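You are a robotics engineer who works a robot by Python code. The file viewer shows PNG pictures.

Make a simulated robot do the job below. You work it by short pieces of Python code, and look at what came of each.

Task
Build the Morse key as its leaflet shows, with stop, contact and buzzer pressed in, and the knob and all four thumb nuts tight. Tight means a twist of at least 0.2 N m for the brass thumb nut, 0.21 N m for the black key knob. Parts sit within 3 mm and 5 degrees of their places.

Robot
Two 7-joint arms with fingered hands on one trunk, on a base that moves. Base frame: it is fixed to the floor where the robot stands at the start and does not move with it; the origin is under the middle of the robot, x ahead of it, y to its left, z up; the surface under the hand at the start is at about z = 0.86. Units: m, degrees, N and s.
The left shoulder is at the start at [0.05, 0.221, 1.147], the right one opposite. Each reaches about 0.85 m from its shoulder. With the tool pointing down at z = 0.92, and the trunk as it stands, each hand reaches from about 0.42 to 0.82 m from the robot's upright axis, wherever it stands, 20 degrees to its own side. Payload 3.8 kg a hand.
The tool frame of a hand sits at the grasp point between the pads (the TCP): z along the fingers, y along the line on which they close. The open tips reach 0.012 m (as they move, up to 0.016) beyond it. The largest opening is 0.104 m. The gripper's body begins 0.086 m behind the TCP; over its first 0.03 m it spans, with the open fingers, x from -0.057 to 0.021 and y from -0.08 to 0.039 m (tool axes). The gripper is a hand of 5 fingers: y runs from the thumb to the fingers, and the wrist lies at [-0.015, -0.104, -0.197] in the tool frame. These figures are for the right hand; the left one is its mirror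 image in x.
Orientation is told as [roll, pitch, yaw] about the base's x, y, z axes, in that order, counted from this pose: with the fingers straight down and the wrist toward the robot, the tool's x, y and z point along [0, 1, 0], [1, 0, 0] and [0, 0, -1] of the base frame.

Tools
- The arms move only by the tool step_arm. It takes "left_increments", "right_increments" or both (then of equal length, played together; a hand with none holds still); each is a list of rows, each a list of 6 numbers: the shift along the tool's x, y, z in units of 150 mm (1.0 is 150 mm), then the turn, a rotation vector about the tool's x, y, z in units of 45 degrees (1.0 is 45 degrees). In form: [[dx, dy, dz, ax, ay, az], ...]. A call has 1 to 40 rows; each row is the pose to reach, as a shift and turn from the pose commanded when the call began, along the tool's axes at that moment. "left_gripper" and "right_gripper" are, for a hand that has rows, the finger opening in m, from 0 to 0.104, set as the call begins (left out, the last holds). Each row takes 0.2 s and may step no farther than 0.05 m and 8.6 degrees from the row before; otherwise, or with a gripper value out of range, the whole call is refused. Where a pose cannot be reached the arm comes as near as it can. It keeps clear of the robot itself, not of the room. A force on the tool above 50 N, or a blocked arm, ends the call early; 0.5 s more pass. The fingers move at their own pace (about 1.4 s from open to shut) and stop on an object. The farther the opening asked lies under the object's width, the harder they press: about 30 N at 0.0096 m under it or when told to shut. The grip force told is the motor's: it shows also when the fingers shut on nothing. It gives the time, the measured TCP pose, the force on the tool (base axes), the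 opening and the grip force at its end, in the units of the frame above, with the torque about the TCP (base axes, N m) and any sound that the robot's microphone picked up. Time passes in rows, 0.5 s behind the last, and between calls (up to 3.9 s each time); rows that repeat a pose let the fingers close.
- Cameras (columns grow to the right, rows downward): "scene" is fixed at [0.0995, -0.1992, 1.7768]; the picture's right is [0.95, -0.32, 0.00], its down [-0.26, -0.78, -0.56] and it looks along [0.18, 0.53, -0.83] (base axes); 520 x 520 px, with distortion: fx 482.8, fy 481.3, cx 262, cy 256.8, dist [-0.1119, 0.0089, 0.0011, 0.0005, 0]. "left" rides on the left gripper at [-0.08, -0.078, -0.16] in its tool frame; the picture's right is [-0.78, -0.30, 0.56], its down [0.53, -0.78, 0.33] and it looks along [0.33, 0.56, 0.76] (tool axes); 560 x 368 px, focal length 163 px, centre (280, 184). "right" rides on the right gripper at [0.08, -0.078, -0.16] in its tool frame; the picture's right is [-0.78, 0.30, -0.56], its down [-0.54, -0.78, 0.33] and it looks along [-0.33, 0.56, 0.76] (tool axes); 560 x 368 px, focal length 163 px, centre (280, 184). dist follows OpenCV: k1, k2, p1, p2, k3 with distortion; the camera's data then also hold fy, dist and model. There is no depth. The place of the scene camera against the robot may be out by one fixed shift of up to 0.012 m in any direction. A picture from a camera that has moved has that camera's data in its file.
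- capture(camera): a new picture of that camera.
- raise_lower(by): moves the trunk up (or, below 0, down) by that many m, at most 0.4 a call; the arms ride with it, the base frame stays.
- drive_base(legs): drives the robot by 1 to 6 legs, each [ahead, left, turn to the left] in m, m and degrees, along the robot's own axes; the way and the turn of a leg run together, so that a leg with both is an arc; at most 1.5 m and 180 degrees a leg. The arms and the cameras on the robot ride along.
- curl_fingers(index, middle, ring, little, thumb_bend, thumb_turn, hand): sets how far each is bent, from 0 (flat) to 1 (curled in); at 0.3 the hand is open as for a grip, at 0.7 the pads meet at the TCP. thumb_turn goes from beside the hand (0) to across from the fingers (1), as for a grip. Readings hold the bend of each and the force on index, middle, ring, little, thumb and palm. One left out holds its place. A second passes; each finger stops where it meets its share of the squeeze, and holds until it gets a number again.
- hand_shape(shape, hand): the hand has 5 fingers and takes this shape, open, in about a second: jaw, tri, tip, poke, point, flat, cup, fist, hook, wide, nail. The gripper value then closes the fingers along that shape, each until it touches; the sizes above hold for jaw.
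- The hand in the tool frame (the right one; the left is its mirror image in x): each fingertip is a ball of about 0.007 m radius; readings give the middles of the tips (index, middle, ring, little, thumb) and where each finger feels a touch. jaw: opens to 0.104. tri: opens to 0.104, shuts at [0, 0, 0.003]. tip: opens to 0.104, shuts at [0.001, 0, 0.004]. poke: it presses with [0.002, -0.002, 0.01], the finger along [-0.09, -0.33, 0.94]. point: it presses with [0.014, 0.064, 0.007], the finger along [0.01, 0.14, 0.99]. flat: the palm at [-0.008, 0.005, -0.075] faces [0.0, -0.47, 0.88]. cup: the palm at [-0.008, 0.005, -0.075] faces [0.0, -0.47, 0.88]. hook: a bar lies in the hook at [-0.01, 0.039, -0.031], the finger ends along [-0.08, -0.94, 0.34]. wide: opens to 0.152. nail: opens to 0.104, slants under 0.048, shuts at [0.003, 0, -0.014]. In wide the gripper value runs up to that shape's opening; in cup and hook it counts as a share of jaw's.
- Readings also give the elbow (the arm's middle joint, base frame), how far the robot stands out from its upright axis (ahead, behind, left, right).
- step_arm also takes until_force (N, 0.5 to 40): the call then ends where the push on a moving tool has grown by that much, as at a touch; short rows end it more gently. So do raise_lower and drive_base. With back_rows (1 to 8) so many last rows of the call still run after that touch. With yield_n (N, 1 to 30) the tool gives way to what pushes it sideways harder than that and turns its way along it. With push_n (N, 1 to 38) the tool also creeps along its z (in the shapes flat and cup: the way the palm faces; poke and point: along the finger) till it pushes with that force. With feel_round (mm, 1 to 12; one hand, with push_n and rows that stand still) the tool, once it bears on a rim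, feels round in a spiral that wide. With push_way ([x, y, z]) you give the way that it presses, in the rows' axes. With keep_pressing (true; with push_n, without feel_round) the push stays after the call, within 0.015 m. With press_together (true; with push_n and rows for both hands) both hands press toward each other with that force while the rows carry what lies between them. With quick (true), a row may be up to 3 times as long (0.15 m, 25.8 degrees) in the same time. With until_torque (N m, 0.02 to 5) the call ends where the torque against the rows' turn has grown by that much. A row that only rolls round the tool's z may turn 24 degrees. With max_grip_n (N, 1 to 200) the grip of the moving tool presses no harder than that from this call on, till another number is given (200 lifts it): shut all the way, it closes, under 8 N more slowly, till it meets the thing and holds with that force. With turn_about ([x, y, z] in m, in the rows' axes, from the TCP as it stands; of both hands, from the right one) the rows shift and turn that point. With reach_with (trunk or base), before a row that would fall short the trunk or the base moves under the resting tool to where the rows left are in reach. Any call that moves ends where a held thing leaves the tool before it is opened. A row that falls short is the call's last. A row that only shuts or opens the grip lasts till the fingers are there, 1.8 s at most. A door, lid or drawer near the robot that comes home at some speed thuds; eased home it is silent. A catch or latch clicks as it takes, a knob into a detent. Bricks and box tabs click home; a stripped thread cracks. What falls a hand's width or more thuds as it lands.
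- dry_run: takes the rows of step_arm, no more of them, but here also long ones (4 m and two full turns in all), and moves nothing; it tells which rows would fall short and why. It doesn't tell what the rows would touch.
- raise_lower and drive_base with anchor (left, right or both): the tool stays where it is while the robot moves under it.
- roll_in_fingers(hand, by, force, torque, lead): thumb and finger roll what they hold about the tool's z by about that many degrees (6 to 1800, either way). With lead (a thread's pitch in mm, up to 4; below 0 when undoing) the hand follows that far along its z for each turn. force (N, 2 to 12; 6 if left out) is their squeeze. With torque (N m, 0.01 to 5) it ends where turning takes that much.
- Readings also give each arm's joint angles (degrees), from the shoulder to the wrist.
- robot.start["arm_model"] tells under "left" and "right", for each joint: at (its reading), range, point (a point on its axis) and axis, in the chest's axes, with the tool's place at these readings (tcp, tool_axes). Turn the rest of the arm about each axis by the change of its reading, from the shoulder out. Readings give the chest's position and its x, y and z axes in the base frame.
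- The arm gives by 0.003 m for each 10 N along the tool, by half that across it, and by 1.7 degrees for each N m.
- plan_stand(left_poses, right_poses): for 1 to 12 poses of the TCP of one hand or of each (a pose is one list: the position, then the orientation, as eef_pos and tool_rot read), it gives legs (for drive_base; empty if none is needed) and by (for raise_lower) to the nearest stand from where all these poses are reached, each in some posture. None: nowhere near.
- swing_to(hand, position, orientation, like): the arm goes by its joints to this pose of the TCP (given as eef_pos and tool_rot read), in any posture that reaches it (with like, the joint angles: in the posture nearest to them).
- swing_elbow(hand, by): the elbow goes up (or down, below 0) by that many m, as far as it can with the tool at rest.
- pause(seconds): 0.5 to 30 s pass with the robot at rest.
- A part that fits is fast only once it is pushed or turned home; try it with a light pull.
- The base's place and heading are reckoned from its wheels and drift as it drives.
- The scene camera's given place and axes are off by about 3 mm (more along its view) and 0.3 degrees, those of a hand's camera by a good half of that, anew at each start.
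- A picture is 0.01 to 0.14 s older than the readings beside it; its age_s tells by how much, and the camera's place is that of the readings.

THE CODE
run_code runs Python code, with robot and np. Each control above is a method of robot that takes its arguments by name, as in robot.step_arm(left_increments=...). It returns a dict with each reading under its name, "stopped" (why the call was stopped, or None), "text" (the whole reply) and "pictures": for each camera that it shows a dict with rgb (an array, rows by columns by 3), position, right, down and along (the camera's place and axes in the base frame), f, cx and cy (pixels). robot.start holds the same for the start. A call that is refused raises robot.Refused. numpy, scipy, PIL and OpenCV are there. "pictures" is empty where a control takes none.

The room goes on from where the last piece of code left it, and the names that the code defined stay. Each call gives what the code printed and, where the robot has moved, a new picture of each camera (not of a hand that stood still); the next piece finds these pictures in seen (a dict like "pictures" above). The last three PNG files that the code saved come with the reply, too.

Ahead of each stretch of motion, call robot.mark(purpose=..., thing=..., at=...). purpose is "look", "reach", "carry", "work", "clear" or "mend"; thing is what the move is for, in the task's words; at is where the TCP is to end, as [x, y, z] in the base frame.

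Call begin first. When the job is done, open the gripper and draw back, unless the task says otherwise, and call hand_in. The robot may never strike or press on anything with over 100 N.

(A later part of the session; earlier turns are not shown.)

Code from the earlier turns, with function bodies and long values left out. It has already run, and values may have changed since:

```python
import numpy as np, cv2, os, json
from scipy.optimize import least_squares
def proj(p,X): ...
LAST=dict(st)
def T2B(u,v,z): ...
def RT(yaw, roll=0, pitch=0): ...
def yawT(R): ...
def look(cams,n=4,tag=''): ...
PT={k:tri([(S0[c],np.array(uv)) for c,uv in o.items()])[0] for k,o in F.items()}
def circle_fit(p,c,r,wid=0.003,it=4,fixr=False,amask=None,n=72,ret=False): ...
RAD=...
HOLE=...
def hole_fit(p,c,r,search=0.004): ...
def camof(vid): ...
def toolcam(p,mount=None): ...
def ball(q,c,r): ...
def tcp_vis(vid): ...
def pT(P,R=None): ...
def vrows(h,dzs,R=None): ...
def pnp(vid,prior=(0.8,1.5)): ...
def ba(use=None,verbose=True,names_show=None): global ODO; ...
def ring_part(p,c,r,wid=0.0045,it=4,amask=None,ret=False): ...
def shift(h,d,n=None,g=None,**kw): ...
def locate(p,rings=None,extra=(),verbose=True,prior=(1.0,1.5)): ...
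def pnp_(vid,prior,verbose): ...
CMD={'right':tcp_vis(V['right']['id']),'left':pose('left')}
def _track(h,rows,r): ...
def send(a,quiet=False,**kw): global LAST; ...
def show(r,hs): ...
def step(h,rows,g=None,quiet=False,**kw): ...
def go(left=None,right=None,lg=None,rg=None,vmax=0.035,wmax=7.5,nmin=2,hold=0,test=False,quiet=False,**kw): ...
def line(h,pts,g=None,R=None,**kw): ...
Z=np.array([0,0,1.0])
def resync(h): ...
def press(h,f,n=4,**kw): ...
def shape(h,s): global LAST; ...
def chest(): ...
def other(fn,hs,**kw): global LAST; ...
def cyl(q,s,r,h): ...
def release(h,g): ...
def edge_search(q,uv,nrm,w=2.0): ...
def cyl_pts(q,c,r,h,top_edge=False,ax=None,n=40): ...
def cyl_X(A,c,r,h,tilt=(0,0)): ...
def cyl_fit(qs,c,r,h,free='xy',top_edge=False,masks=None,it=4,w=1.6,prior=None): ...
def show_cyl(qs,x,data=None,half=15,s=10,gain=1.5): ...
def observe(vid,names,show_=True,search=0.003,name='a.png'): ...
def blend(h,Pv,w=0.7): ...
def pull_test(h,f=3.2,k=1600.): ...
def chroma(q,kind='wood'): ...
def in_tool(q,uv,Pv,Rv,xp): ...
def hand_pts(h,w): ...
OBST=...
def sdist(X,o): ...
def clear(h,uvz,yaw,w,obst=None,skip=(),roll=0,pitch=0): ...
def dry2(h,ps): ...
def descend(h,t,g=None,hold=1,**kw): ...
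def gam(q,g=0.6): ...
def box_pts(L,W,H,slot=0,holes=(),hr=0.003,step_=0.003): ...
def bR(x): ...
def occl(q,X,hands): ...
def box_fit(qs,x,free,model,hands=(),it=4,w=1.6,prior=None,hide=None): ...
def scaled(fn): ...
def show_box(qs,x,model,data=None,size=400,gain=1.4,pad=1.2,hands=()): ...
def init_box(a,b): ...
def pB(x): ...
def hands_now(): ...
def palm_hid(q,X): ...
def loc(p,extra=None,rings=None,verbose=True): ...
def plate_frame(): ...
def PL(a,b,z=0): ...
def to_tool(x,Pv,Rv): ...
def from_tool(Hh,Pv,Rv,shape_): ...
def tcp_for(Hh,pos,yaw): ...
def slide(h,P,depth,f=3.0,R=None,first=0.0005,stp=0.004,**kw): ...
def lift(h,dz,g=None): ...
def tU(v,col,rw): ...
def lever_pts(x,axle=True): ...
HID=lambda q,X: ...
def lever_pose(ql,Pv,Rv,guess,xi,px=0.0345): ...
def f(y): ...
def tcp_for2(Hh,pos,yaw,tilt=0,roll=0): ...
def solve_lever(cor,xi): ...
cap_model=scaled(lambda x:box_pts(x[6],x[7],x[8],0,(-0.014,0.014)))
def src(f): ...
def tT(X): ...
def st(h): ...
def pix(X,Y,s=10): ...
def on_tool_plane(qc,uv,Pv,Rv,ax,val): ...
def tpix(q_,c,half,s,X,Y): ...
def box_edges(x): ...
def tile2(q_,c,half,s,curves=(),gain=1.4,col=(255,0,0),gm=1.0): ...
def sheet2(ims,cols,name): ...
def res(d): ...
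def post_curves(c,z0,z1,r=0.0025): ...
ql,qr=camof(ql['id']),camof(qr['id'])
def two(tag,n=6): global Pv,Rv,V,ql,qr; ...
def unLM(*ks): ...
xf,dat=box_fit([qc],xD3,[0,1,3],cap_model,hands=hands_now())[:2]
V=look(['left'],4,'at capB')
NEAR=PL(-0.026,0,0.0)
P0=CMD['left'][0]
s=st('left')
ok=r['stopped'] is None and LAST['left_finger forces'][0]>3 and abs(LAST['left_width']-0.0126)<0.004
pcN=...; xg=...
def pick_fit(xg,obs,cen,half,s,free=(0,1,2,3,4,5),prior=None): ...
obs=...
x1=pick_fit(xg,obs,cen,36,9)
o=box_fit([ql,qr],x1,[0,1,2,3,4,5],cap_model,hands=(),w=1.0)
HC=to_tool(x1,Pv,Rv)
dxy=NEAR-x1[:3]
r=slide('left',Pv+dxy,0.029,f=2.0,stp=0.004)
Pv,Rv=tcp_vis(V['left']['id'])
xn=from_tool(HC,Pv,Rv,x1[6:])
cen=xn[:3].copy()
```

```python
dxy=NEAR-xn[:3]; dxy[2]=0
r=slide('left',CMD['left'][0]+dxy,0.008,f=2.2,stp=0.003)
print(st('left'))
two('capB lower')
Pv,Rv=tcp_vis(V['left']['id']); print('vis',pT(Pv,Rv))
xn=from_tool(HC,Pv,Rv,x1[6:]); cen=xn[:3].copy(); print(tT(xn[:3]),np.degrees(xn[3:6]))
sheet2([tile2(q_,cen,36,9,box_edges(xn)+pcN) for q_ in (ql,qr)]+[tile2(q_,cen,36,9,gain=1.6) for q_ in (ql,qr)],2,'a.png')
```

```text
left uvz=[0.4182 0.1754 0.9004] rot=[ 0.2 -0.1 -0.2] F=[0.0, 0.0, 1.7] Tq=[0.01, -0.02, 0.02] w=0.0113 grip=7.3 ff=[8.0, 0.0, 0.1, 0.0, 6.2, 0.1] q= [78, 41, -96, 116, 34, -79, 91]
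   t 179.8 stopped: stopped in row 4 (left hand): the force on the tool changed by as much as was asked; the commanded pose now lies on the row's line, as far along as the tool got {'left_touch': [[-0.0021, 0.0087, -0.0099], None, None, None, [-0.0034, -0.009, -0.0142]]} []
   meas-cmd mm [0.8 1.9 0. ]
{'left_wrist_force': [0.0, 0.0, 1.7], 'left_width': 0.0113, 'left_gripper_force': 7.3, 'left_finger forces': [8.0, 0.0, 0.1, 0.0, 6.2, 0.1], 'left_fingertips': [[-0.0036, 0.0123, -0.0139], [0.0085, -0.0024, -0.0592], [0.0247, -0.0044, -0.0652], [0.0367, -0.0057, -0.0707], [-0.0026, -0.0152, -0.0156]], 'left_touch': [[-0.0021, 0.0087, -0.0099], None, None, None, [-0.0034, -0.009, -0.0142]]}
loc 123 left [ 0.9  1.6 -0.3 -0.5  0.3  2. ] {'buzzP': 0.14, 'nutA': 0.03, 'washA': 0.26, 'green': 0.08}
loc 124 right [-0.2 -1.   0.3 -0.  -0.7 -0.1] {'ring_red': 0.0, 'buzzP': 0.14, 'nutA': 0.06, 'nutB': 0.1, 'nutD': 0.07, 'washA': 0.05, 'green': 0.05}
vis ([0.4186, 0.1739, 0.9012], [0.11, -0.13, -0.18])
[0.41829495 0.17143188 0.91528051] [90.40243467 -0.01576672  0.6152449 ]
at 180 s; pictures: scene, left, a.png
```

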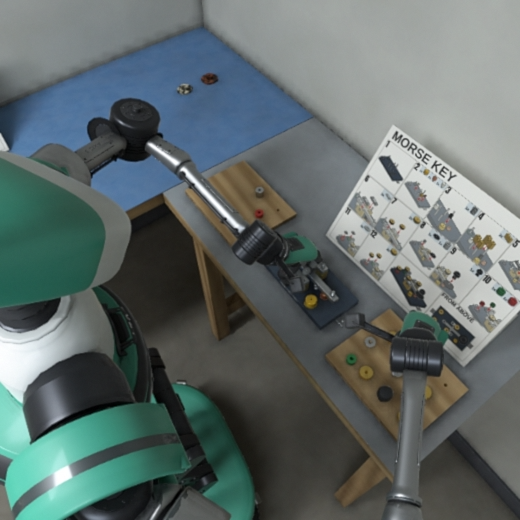

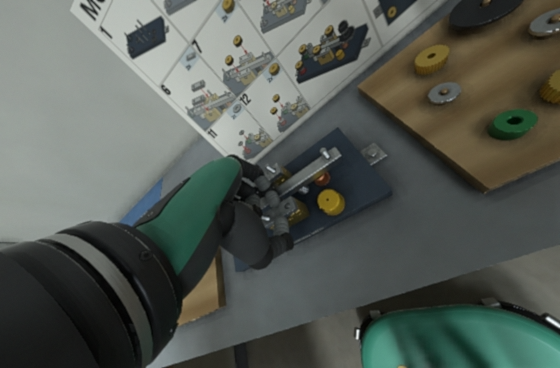

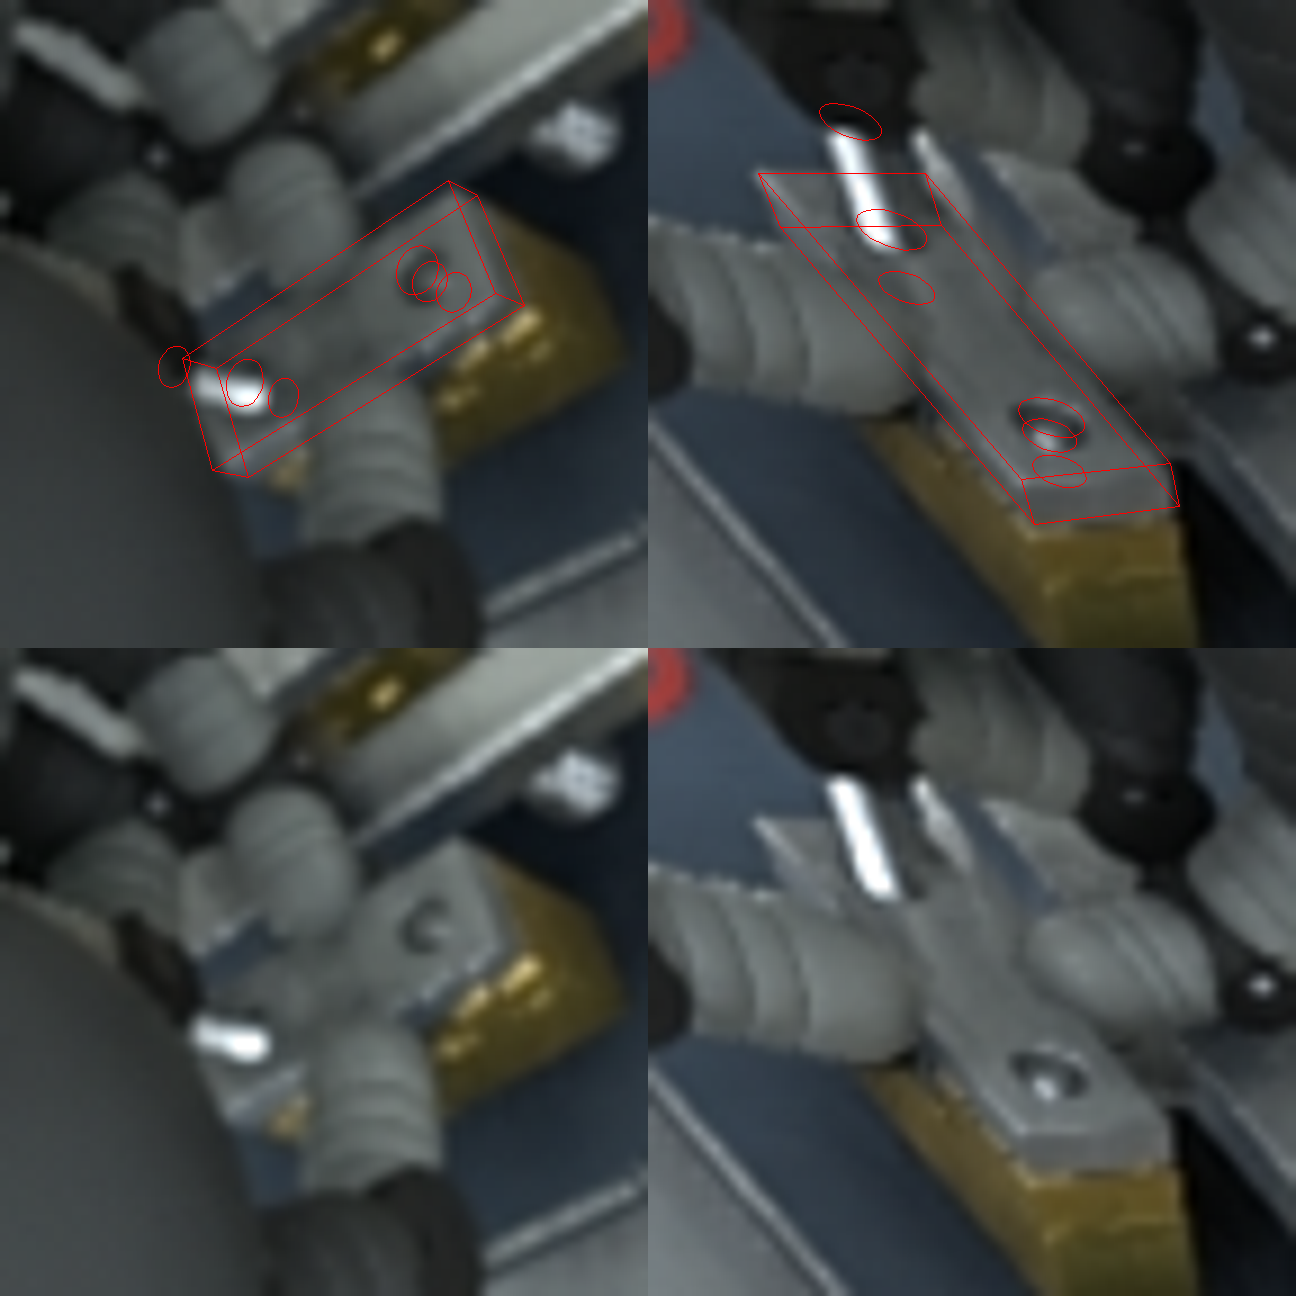

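```python
qlow=ql
robot.mark(purpose='clear',thing='second cap',at=list(CMD['left'][0]+Z*0.03))
P0=CMD['left'][0]
r=line('left',[P0+Z*0.0005,P0+Z*0.001,P0+Z*0.001],g=0.023)
print(st('left'))
r=lift('left',0.032)
two('capB released')
Pv,Rv=tcp_vis(V['left']['id']); print('vis',pT(Pv,Rv))
xs_=x1.copy(); xs_[:3]=NEAR; xs_[2]=0.914; xs_[3]=np.pi/2; xs_[4:6]=0; cen=xs_[:3]
sheet2([tile2(q_,cen,36,9,box_edges(xs_)+pcN) for q_ in (ql,qr)]+[tile2(q_,cen,36,9,gain=1.6) for q_ in (ql,qr)],2,'a.png')
sheet2([tile2(q_,PT[k],22,9,gain=1.6) for q_ in (qlow,ql) for k in ('nutA','washA','green')]+[tile2(qr,PT[k],22,9,gain=1.6) for k in ('nutD','knob','nutC')],3,'b.png')
```

```text
left uvz=[0.4188 0.1727 0.9023] rot=[ 0.2 -0.1 -0.2] F=[-0.2, 0.4, 1.4] Tq=[0.04, 0.0, 0.02] w=0.0242 grip=0.1 ff=[0.0, 1.8, 0.0, 0.1, 0.0, 0.1] q= [78, 41, -96, 116, 34, -79, 91]
   t 181.8 stopped: None {'left_touch': [None, [0.0106, 0.0013, -0.0267], None, None, None]} []
   meas-cmd mm [ 1.4 -0.7  0.9]
{'left_wrist_force': [-0.2, 0.4, 1.4], 'left_width': 0.0242, 'left_gripper_force': 0.1, 'left_finger forces': [0.0, 1.8, 0.0, 0.1, 0.0, 0.1], 'left_fingertips': [[-0.0015, 0.0197, -0.0141], [0.0086, -0.0032, -0.0509], [0.0253, -0.0045, -0.0594], [0.0372, -0.0081, -0.0637], [-0.003, -0.0196, -0.0151]], 'left_touch': [None, [0.0106, 0.0013, -0.0267], None, None, None]}
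loc 125 left [ 0.4  0.5 -0.5  0.1  1.2  0.2] {'buzzP': 0.11, 'nutA': 0.29, 'nutB': 0.52, 'washA': 0.33, 'washB': 0.15, 'green': 0.28, 'disc': 0.34}
loc 126 right [-0.2 -0.9  0.2 -0.  -0.6  0.1] {'buzzP': 0.14, 'nutA': 0.11, 'nutB': 0.13, 'nutD': 0.02, 'washA': 0.03, 'green': 0.12}
vis ([0.4168, 0.1736, 0.9334], [0.15, -0.19, -0.22])
at 183 s; pictures: scene, left, a.png, b.png
```

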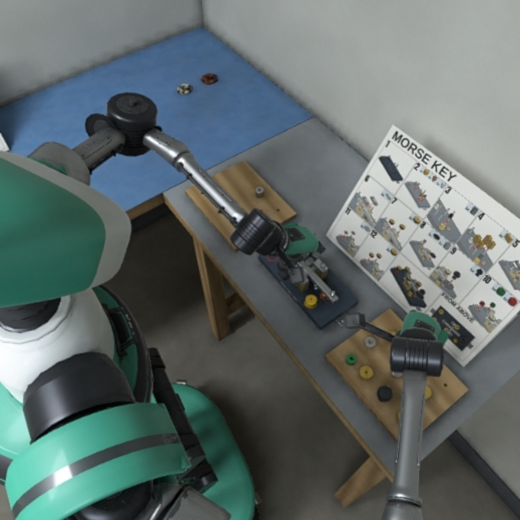

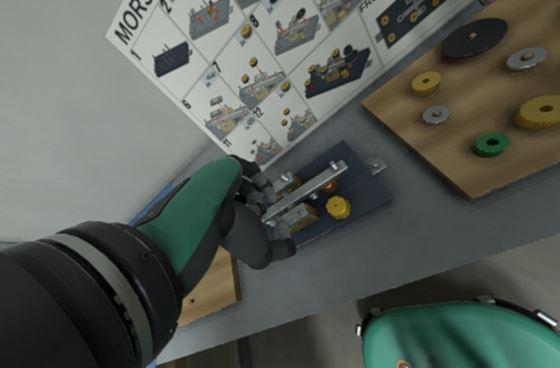

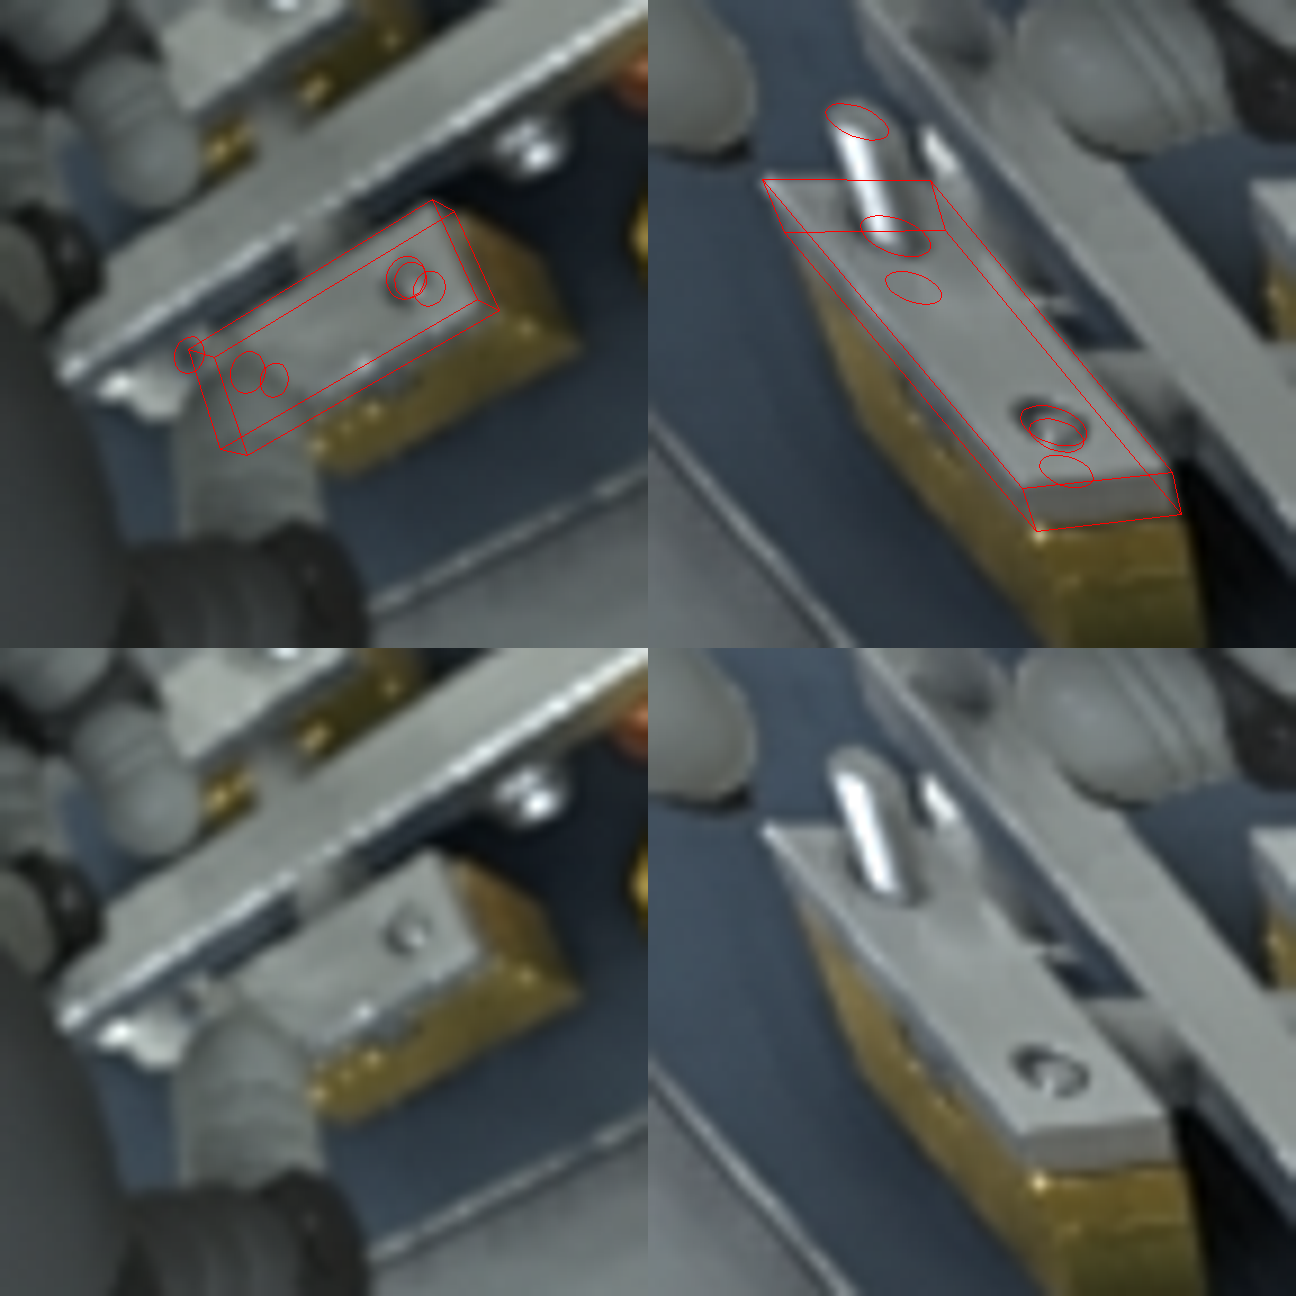

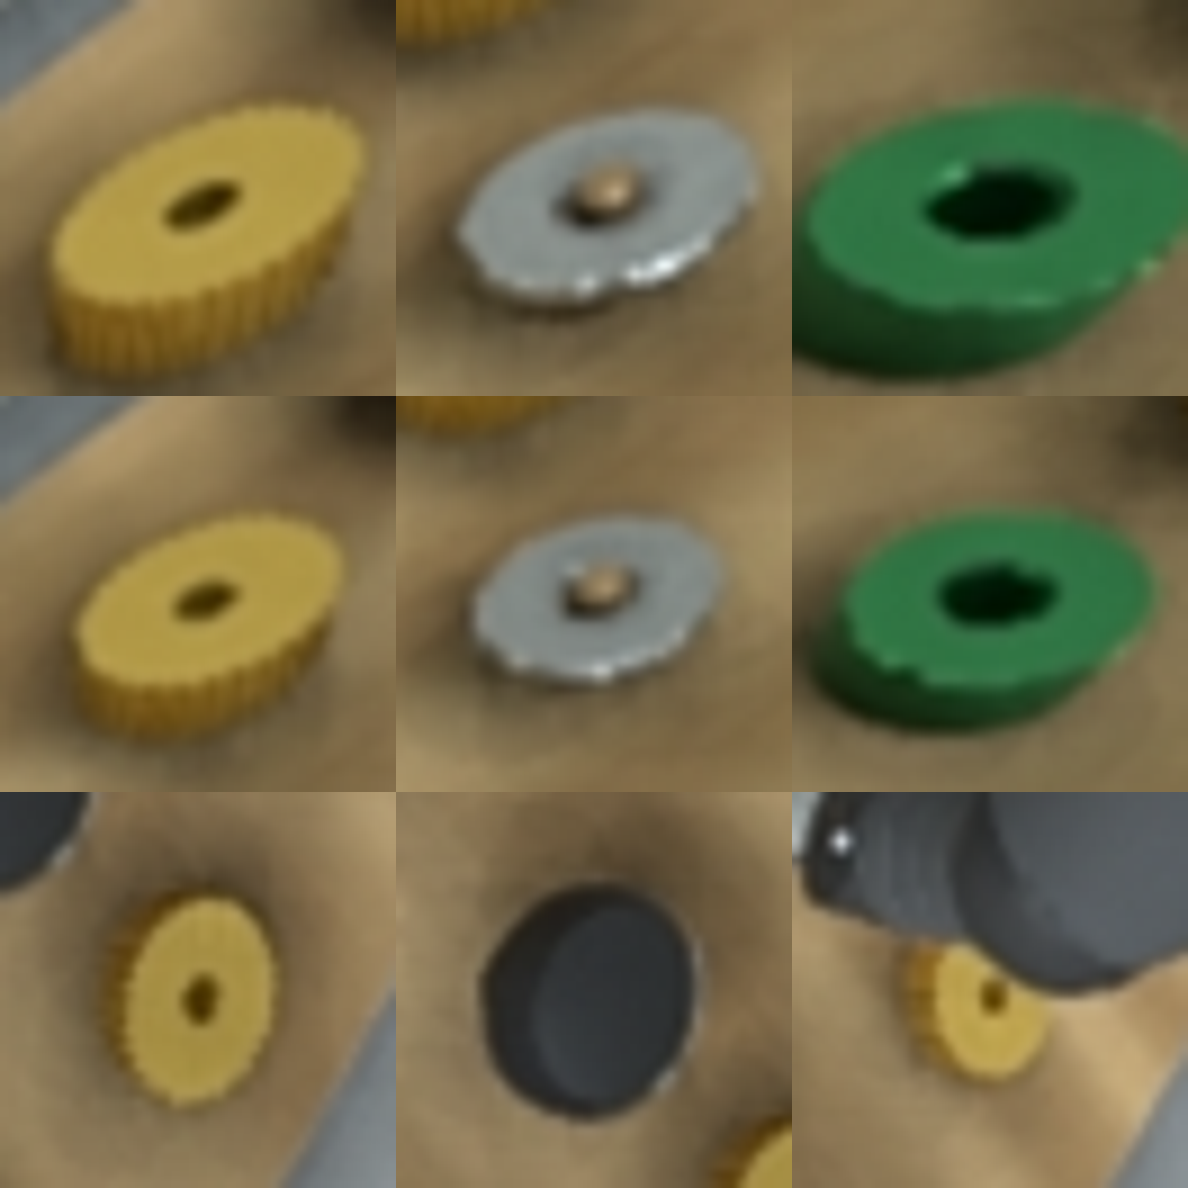

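```python
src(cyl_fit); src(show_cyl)
print(RAD, HOLE if 'HOLE' in globals() else None)
def cyl_curves(c,r,h,n=36):
    th=np.linspace(0,2*np.pi,n); return [np.c_[c[0]+r*np.cos(th),c[1]+r*np.sin(th),0*th+c[2]-z] for z in (0,h)]
ims=[]
for k,r_,h_ in (('nutA',0.013,0.013),('washA',0.011,0.002),('green',0.010,0.011),('disc',0.025,0.004),('nutB',0.013,0.013),('washB',0.011,0.002)):
    ims.append(tile2(ql,PT[k],40 if k in('disc','nutB') else 20,5 if k in('disc','nutB') else 10,cyl_curves(PT[k],r_,h_),gain=1.6,gm=0.7 if k=='disc' else 1))
sheet2(ims,3,'a.png')
sheet2([tile2(q_,PT['knob'],20,12,cyl_curves(PT['knob'],0.015,0.012),gain=1.3,gm=0.55) for q_ in (qr,)]+[tile2(camof(i),PT['knob'],20,12,cyl_curves(PT['knob'],0.015,0.012),gain=1.3,gm=0.55) for i in (108,110,114)],2,'b.png')
```

```text
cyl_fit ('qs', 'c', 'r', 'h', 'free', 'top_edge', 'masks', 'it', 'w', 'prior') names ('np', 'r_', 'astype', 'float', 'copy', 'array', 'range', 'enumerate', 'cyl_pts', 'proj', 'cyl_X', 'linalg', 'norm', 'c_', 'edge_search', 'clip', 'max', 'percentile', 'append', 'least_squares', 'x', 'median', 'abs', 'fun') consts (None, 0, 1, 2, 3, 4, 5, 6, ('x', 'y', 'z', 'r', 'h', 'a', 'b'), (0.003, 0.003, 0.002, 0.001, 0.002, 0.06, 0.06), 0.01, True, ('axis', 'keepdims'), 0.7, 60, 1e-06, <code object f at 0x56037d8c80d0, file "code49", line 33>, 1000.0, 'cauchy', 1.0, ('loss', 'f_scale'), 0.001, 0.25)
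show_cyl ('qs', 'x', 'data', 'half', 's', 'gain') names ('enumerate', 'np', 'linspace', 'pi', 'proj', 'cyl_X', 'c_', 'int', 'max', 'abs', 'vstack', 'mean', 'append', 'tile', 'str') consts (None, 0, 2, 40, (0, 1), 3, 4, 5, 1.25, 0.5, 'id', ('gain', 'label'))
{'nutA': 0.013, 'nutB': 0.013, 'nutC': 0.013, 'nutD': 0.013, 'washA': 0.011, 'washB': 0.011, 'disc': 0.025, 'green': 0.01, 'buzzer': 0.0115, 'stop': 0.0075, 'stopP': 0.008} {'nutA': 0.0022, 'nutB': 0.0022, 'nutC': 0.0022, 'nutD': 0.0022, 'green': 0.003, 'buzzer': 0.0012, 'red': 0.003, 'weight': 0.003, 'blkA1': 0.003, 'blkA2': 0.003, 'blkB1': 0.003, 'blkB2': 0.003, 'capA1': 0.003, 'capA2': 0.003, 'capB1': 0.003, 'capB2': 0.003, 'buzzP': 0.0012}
at 183 s; pictures: a.png, b.png
```

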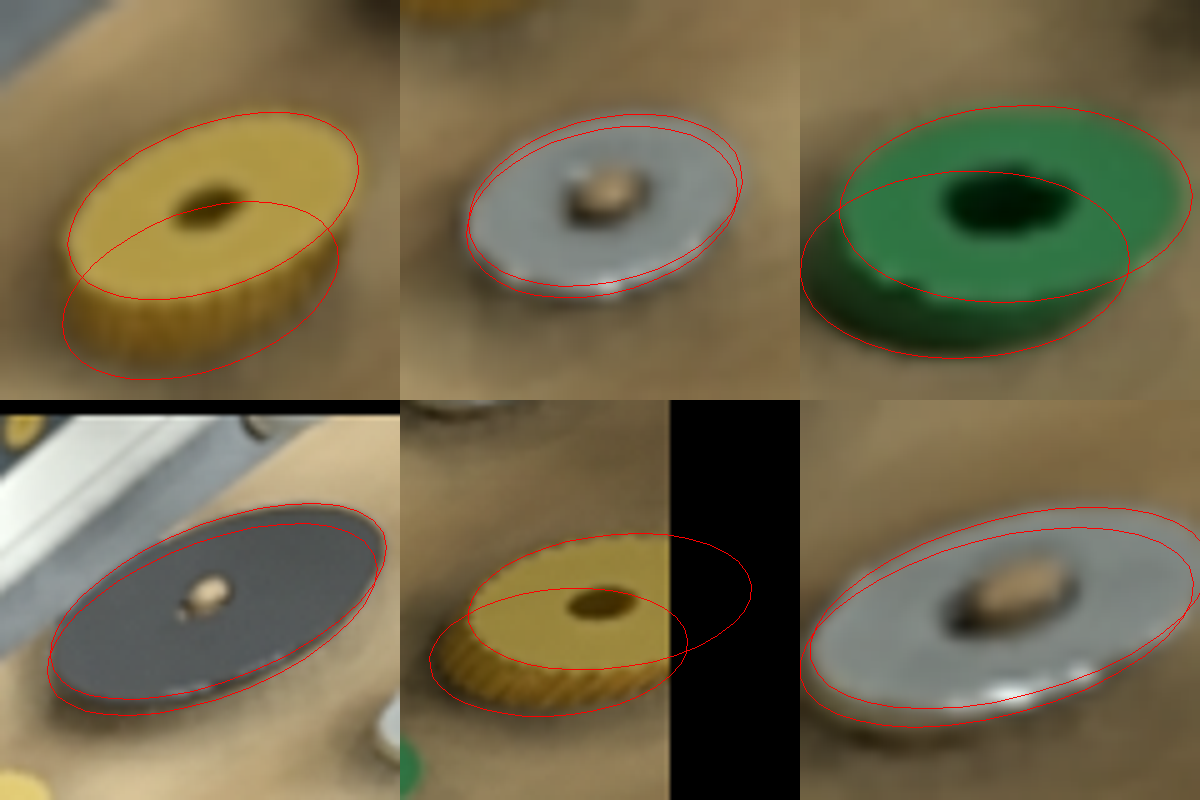

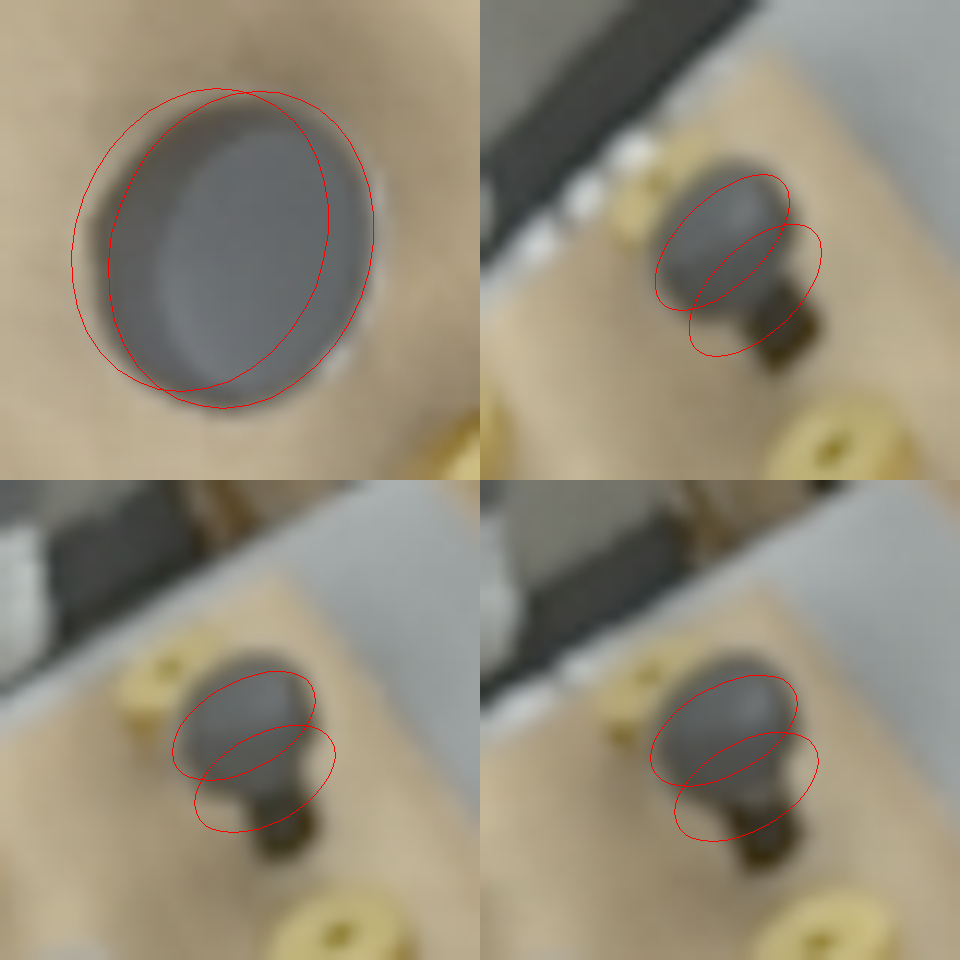

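```python
OBST['capN']=('b',0.4178,0.1717,0.008,0.0222,0.906,0.914,0)
OBST['stud']=('c',0.4438,0.0962,0.003,0.9,0.927); OBST['pin']=('c',0.4438,0.2225,0.003,0.9,0.922)
TR={}
for k,r_ in (('nutA',.013),('nutB',.013),('nutC',.013),('nutD',.013),('washA',.011),('washB',.011),('disc',.025),('green',.010),('knob',.015),('red',.010),('weight',.010)):
    c=tT(PT[k]); TR[k]=('c',c[0],c[1],r_,0.875,0.908 if k=='knob' else c[2])
for yaw in (0,10,20):
    c=tT(PT['nutA']); print(yaw,clear('right',(c[0],c[1],0.888),yaw,0.036,obst=TR,skip=('nutA',)))
    print(yaw,clear('right',(0.4698,0.1577,0.9255),yaw,0.03,obst=OBST,skip=('FR',)))
    print(yaw,clear('right',(0.4178,0.1857,0.9255),yaw,0.03,obst=OBST,skip=('NL',)))
cW=tT(PT['weight'])
print(dry2('left',[(T2B(0.43,0.25,0.96),RT(-15)),(T2B(cW[0],cW[1],0.925),RT(-60))]))
c=tT(PT['nutA'])
print(dry2('right',[(T2B(c[0],c[1],0.92),RT(10)),(T2B(c[0],c[1],0.888),RT(10)),(T2B(0.4698,0.1577,0.96),RT(10)),(T2B(0.4698,0.1577,0.925),RT(10)),(T2B(0.4178,0.1857,0.925),RT(10))]))
```

```text
0 [(8.1, 'washA', 'thumb'), (27.4, 'disc', 'index'), (39.9, 'washB', 'thumb')]
0 [(6.0, 'lever', 'thumb'), (8.1, 'capF', 'thumb'), (13.6, 'blkF', 'thumb')]
0 [(6.0, 'lever', 'index'), (8.1, 'capN', 'thumb'), (13.4, 'capF', 'index')]
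10 [(12.2, 'washA', 'thumb'), (30.8, 'disc', 'ring'), (35.2, 'washB', 'thumb')]
10 [(6.0, 'lever', 'thumb'), (7.8, 'capF', 'thumb'), (13.3, 'blkF', 'thumb')]
10 [(6.0, 'lever', 'index'), (7.8, 'capN', 'thumb'), (13.3, 'blkN', 'thumb')]
20 [(16.6, 'washA', 'thumb'), (29.2, 'disc', 'thumb'), (30.9, 'washB', 'thumb')]
20 [(6.0, 'lever', 'thumb'), (7.0, 'capF', 'thumb'), (12.7, 'blkF', 'thumb')]
20 [(6.0, 'lever', 'index'), (7.0, 'capN', 'thumb'), (12.7, 'blkN', 'thumb')]
['every row is in reach']
['right hand would fall short: row 4, 5 (row 4: the arm would meet the other arm; short by 0.006 m and 0.0 degrees; the last pose is in reach with the trunk moved by -0.15 m; with reach_with the robot looks for a place from which the rows are in reach)']
at 183 s; pictures: scene
```

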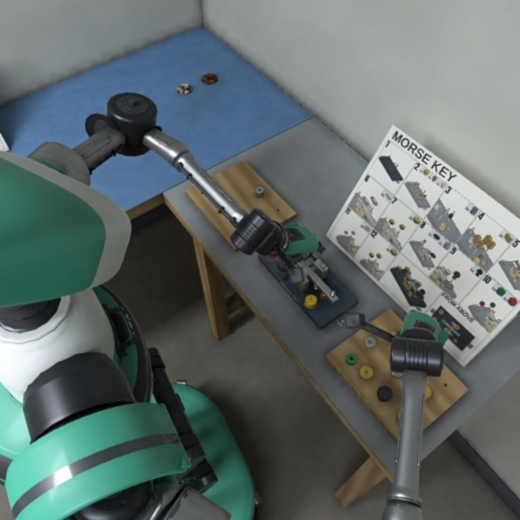

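```python
CMD['left']=(Pv,CMD['left'][1])
robot.mark(purpose='reach',thing='weight',at=list(T2B(cW[0],cW[1],0.925)))
r=go(left=[(T2B(0.43,0.24,0.965),RT(-12)),(T2B(cW[0]-0.005,cW[1]-0.03,0.96),RT(-55)),(T2B(cW[0],cW[1],0.925),RT(-60))],lg=0.031,vmax=0.045)
cN=tT(PT['nutA'])
robot.mark(purpose='reach',thing='brass thumb nut',at=list(T2B(cN[0],cN[1],0.888)))
r=go(right=[(T2B(cN[0]-0.008,cN[1]-0.008,0.945),RT(14)),(T2B(cN[0],cN[1],0.914),RT(12))],rg=0.036,vmax=0.03,hold=1)
two('over nutA')
Pv,Rv=tcp_vis(V['right']['id']); print('vis',pT(Pv,Rv)); print(st('right'))
sheet2([tile2(qr,PT['nutA'],32,10,cyl_curves(PT['nutA'],0.013,0.0105)),tile2(ql,PL(0,0,0.03),64,5,gain=1.5)],2,'a.png')
```

```text
left uvz=[0.4974 0.4343 0.9234] rot=[  0.2   0.1 -60. ] F=[1.3, 0.1, 0.2] Tq=[-0.01, 0.03, -0.03] w=0.0308 grip=0.1 ff=[0.1, 0.0, 0.0, 0.0, 0.0, 0.0] q= [76, 72, -86, 86, 114, -50, -52]
   t 185.8 stopped: None {} []
   meas-cmd mm [-3.   2.6 -1.6]
right uvz=[ 0.4901 -0.0439  0.9151] rot=[ 0.2  0.2 11.7] F=[-0.1, -0.8, -0.3] Tq=[0.04, 0.03, -0.02] w=0.0356 grip=0.1 ff=[0.1, 0.0, 0.1, 0.0, 0.0, 0.0] q= [75, 44, -86, 95, -127, 52, -139]
   t 187.3 stopped: None {} []
   meas-cmd mm [0.1 0.9 1.1]
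loc 127 left [1.4 0.3 1.  0.4 0.2 1.3] {'ring_green': 0.06, 'ring_red': 0.04, 'red': 0.25, 'weight': 0.2, 'buzzP': 0.05}
loc 128 right [ 1.   0.1  1.1 -0.3 -1.6 -1.1] {'ring_green': 0.06, 'buzzP': 0.19, 'nutB': 0.08, 'nutC': 0.19, 'nutD': 0.03, 'washA': 0.15, 'washB': 0.1, 'green': 0.29}
vis ([0.4899, -0.0431, 0.9141], [-0.01, 0.12, 11.81])
{'right_wrist_force': [-0.1, -0.8, -0.3], 'right_width': 0.0356, 'right_gripper_force': 0.1, 'right_finger forces': [0.1, 0.0, 0.1, 0.0, 0.0, 0.0], 'right_fingertips': [[-0.0003, 0.0241, 0.004], [-0.0075, -0.0029, -0.0472], [-0.0252, -0.0077, -0.0558], [-0.036, -0.0083, -0.0618], [0.0002, -0.026, 0.0033]]}
at 187 s; pictures: scene, right, left, a.png
```

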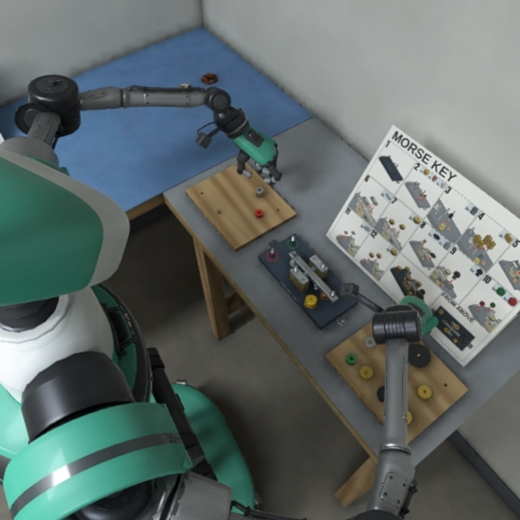

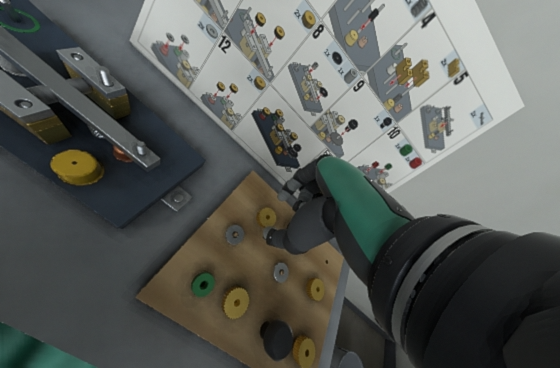

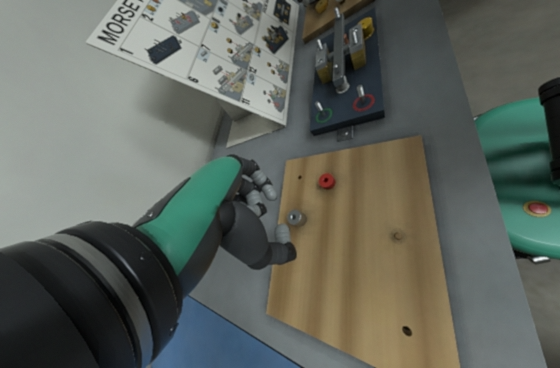

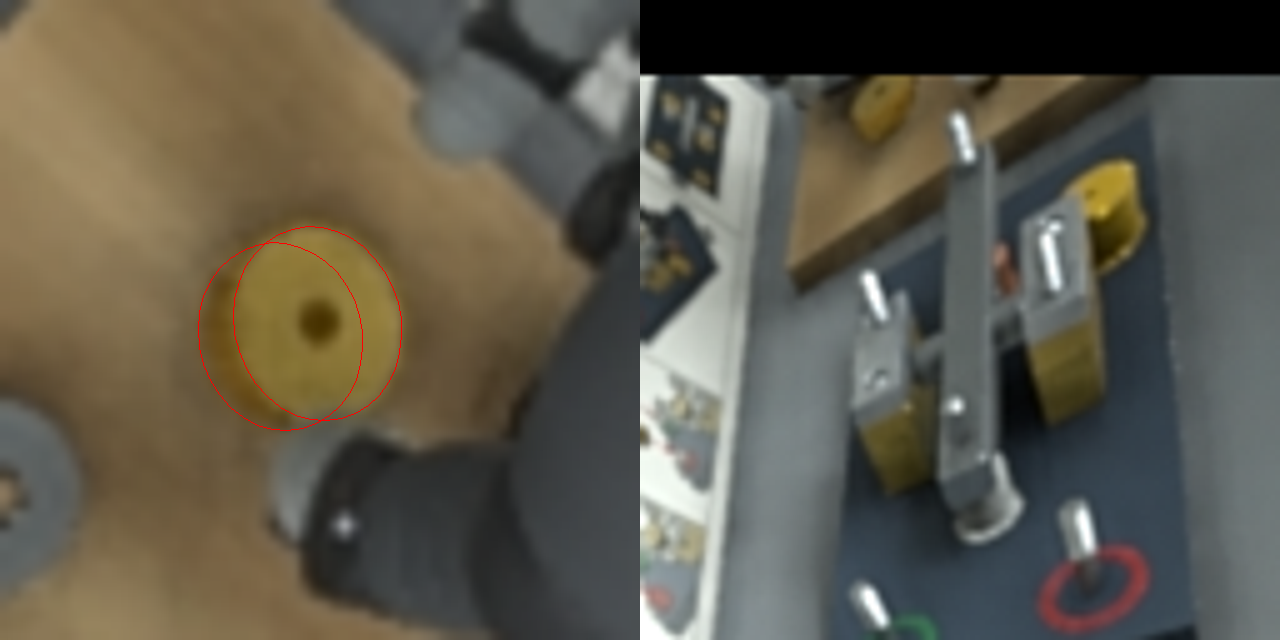

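```python
def hole_at(q_,c,r=0.0022):
    return hole_fit(q_,c,r)
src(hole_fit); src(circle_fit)
print(hole_fit(qr,PT['nutA'],0.0022), np.ravel(proj(qr,PT['nutA'])))
CMD['right']=(Pv,CMD['right'][1])
Rg=CMD['right'][1]
tgt=PT['nutA']-Rg@np.array([0.0,-0.0007,0]); tgt[2]=0.8878
descend('right',tgt,hold=0)
V=look(['right'],4,'at nutA'); q=V['right']; unLM('nutA'); loc(q); Pv,Rv=tcp_vis(q['id']); print('vis',pT(Pv,Rv))
qr=camof(q['id'])
print('nut in tool',Rv.T@(PT['nutA']-Pv))
sheet2([tile2(qr,PT['nutA'],32,10,cyl_curves(PT['nutA'],0.013,0.0105))],1,'a.png')
```

```text
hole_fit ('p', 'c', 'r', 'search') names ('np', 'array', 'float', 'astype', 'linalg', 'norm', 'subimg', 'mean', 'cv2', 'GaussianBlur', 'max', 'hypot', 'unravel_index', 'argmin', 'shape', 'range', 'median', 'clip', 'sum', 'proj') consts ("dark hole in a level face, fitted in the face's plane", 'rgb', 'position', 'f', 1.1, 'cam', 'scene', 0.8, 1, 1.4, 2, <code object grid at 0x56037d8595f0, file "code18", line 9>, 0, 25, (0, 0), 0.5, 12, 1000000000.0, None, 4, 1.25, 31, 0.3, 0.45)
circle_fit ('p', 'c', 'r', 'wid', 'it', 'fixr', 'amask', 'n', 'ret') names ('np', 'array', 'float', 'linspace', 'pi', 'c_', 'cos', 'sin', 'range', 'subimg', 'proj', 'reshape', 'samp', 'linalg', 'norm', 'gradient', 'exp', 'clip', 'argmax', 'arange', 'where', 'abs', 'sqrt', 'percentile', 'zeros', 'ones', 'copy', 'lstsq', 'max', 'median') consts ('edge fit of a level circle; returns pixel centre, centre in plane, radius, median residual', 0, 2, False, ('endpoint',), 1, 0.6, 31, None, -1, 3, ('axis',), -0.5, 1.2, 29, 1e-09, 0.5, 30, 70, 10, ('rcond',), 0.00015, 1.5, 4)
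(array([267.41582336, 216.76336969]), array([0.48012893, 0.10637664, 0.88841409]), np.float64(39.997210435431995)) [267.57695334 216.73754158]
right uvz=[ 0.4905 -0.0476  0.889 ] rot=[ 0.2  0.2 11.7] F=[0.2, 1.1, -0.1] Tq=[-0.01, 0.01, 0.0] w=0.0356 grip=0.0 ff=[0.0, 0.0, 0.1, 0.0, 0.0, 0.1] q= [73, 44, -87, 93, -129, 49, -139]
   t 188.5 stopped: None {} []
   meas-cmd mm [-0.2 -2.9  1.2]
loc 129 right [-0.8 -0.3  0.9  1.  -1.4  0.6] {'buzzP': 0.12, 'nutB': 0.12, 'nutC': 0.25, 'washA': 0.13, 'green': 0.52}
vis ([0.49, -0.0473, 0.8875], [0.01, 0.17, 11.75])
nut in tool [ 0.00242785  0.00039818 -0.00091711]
at 189 s; pictures: scene, right, a.png
```

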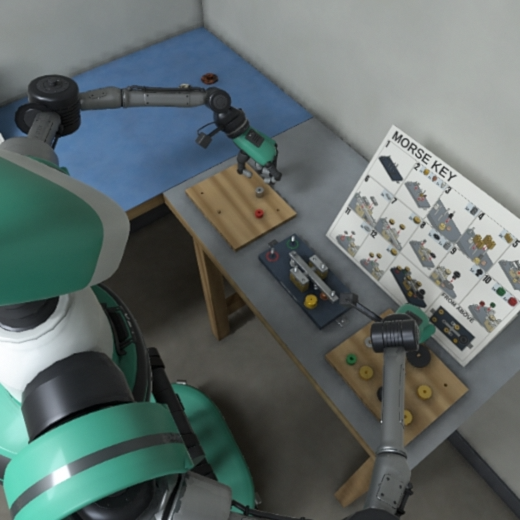

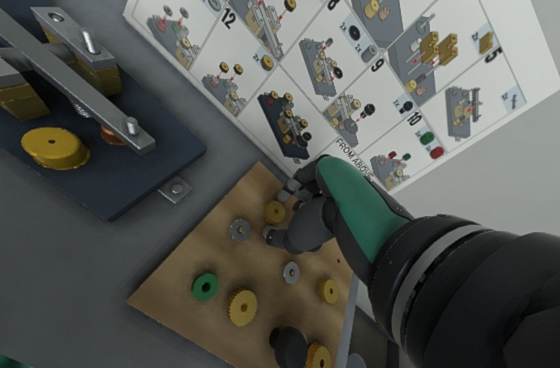

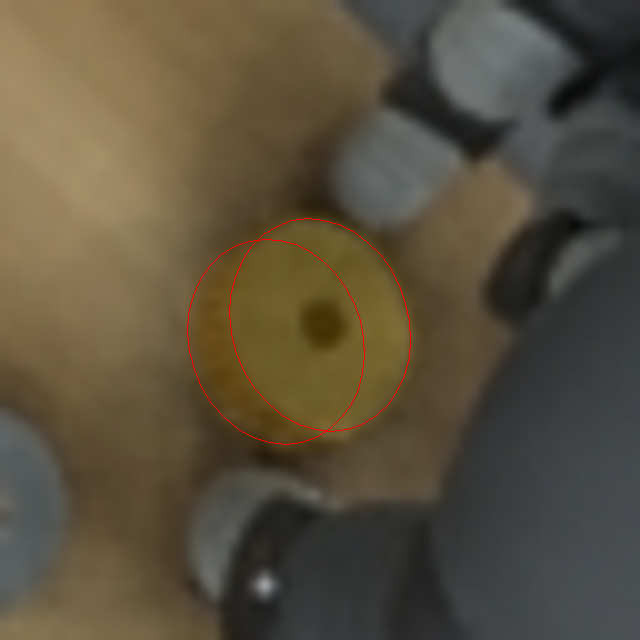

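```python
CMD['right']=(Pv,CMD['right'][1])
r=line('right',[Pv+Rv@np.array([0.0022,0.0005,-0.0003])])
r=step('right',[[0]*6],g=0.0,max_grip_n=9)
print(st('right'))
V=look(['right'],4,'nutA gripped'); q=V['right']; loc(q); Pv,Rv=tcp_vis(q['id']); print('vis',pT(Pv,Rv))
qr=camof(q['id'])
hf=hole_fit(qr,PT['nutA'],0.0022); print('nut in tool',Rv.T@(hf[1]-Pv))
sheet2([tile2(qr,PT['nutA'],32,10,cyl_curves(hf[1],0.013,0.0105))],1,'a.png')
```

```text
right uvz=[ 0.4902 -0.0445  0.8888] rot=[ 0.2  0.2 11.7] F=[0.2, -0.4, -0.2] Tq=[-0.02, 0.0, -0.01] w=0.0356 grip=0.1 ff=[0.0, 0.0, 0.0, 0.0, 0.0, 0.0] q= [73, 44, -87, 93, -129, 49, -139]
   t 189.0 stopped: None {} []
   meas-cmd mm [0.1 0.5 1. ]
right uvz=[ 0.49   -0.0445  0.8886] rot=[ 0.2  0.2 11.7] F=[0.4, 0.4, -0.1] Tq=[0.02, -0.01, -0.02] w=0.0186 grip=8.9 ff=[9.0, 0.0, 0.1, 0.0, 8.9, 0.0] q= [73, 44, -87, 93, -129, 49, -139]
   t 190.5 stopped: None {'left_mean force': [0.0, -0.06, 0.19], 'right_mean force': [0.16, 0.01, 0.13], 'right_touch': [[0.0006, 0.0103, 0.0038], None, None, None, [-0.0006, -0.0145, 0.0035]]} []
   meas-cmd mm [-0.1  0.5  0.8]
{'right_wrist_force': [0.4, 0.4, -0.1], 'right_width': 0.0186, 'right_gripper_force': 8.9, 'right_finger forces': [9.0, 0.0, 0.1, 0.0, 8.9, 0.0], 'right_fingertips': [[0.001, 0.0165, 0.0042], [-0.0075, -0.0032, -0.053], [-0.0246, -0.0069, -0.0604], [-0.0364, -0.0073, -0.0655], [0.0002, -0.0191, 0.003]], 'right_touch': [[0.0006, 0.0103, 0.0038], None, None, None, [-0.0006, -0.0145, 0.0035]]}
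loc 130 right [-1.5  0.   1.2 -0.5 -0.6  0.6] {'buzzP': 0.12, 'nutB': 0.05, 'nutC': 0.21, 'washA': 0.46, 'washB': 0.17, 'green': 0.58}
vis ([0.4907, -0.0452, 0.8878], [0.06, 0.15, 11.77])
nut in tool [ 0.00102144 -0.00103072 -0.00064155]
at 191 s; pictures: scene, right, a.png
```

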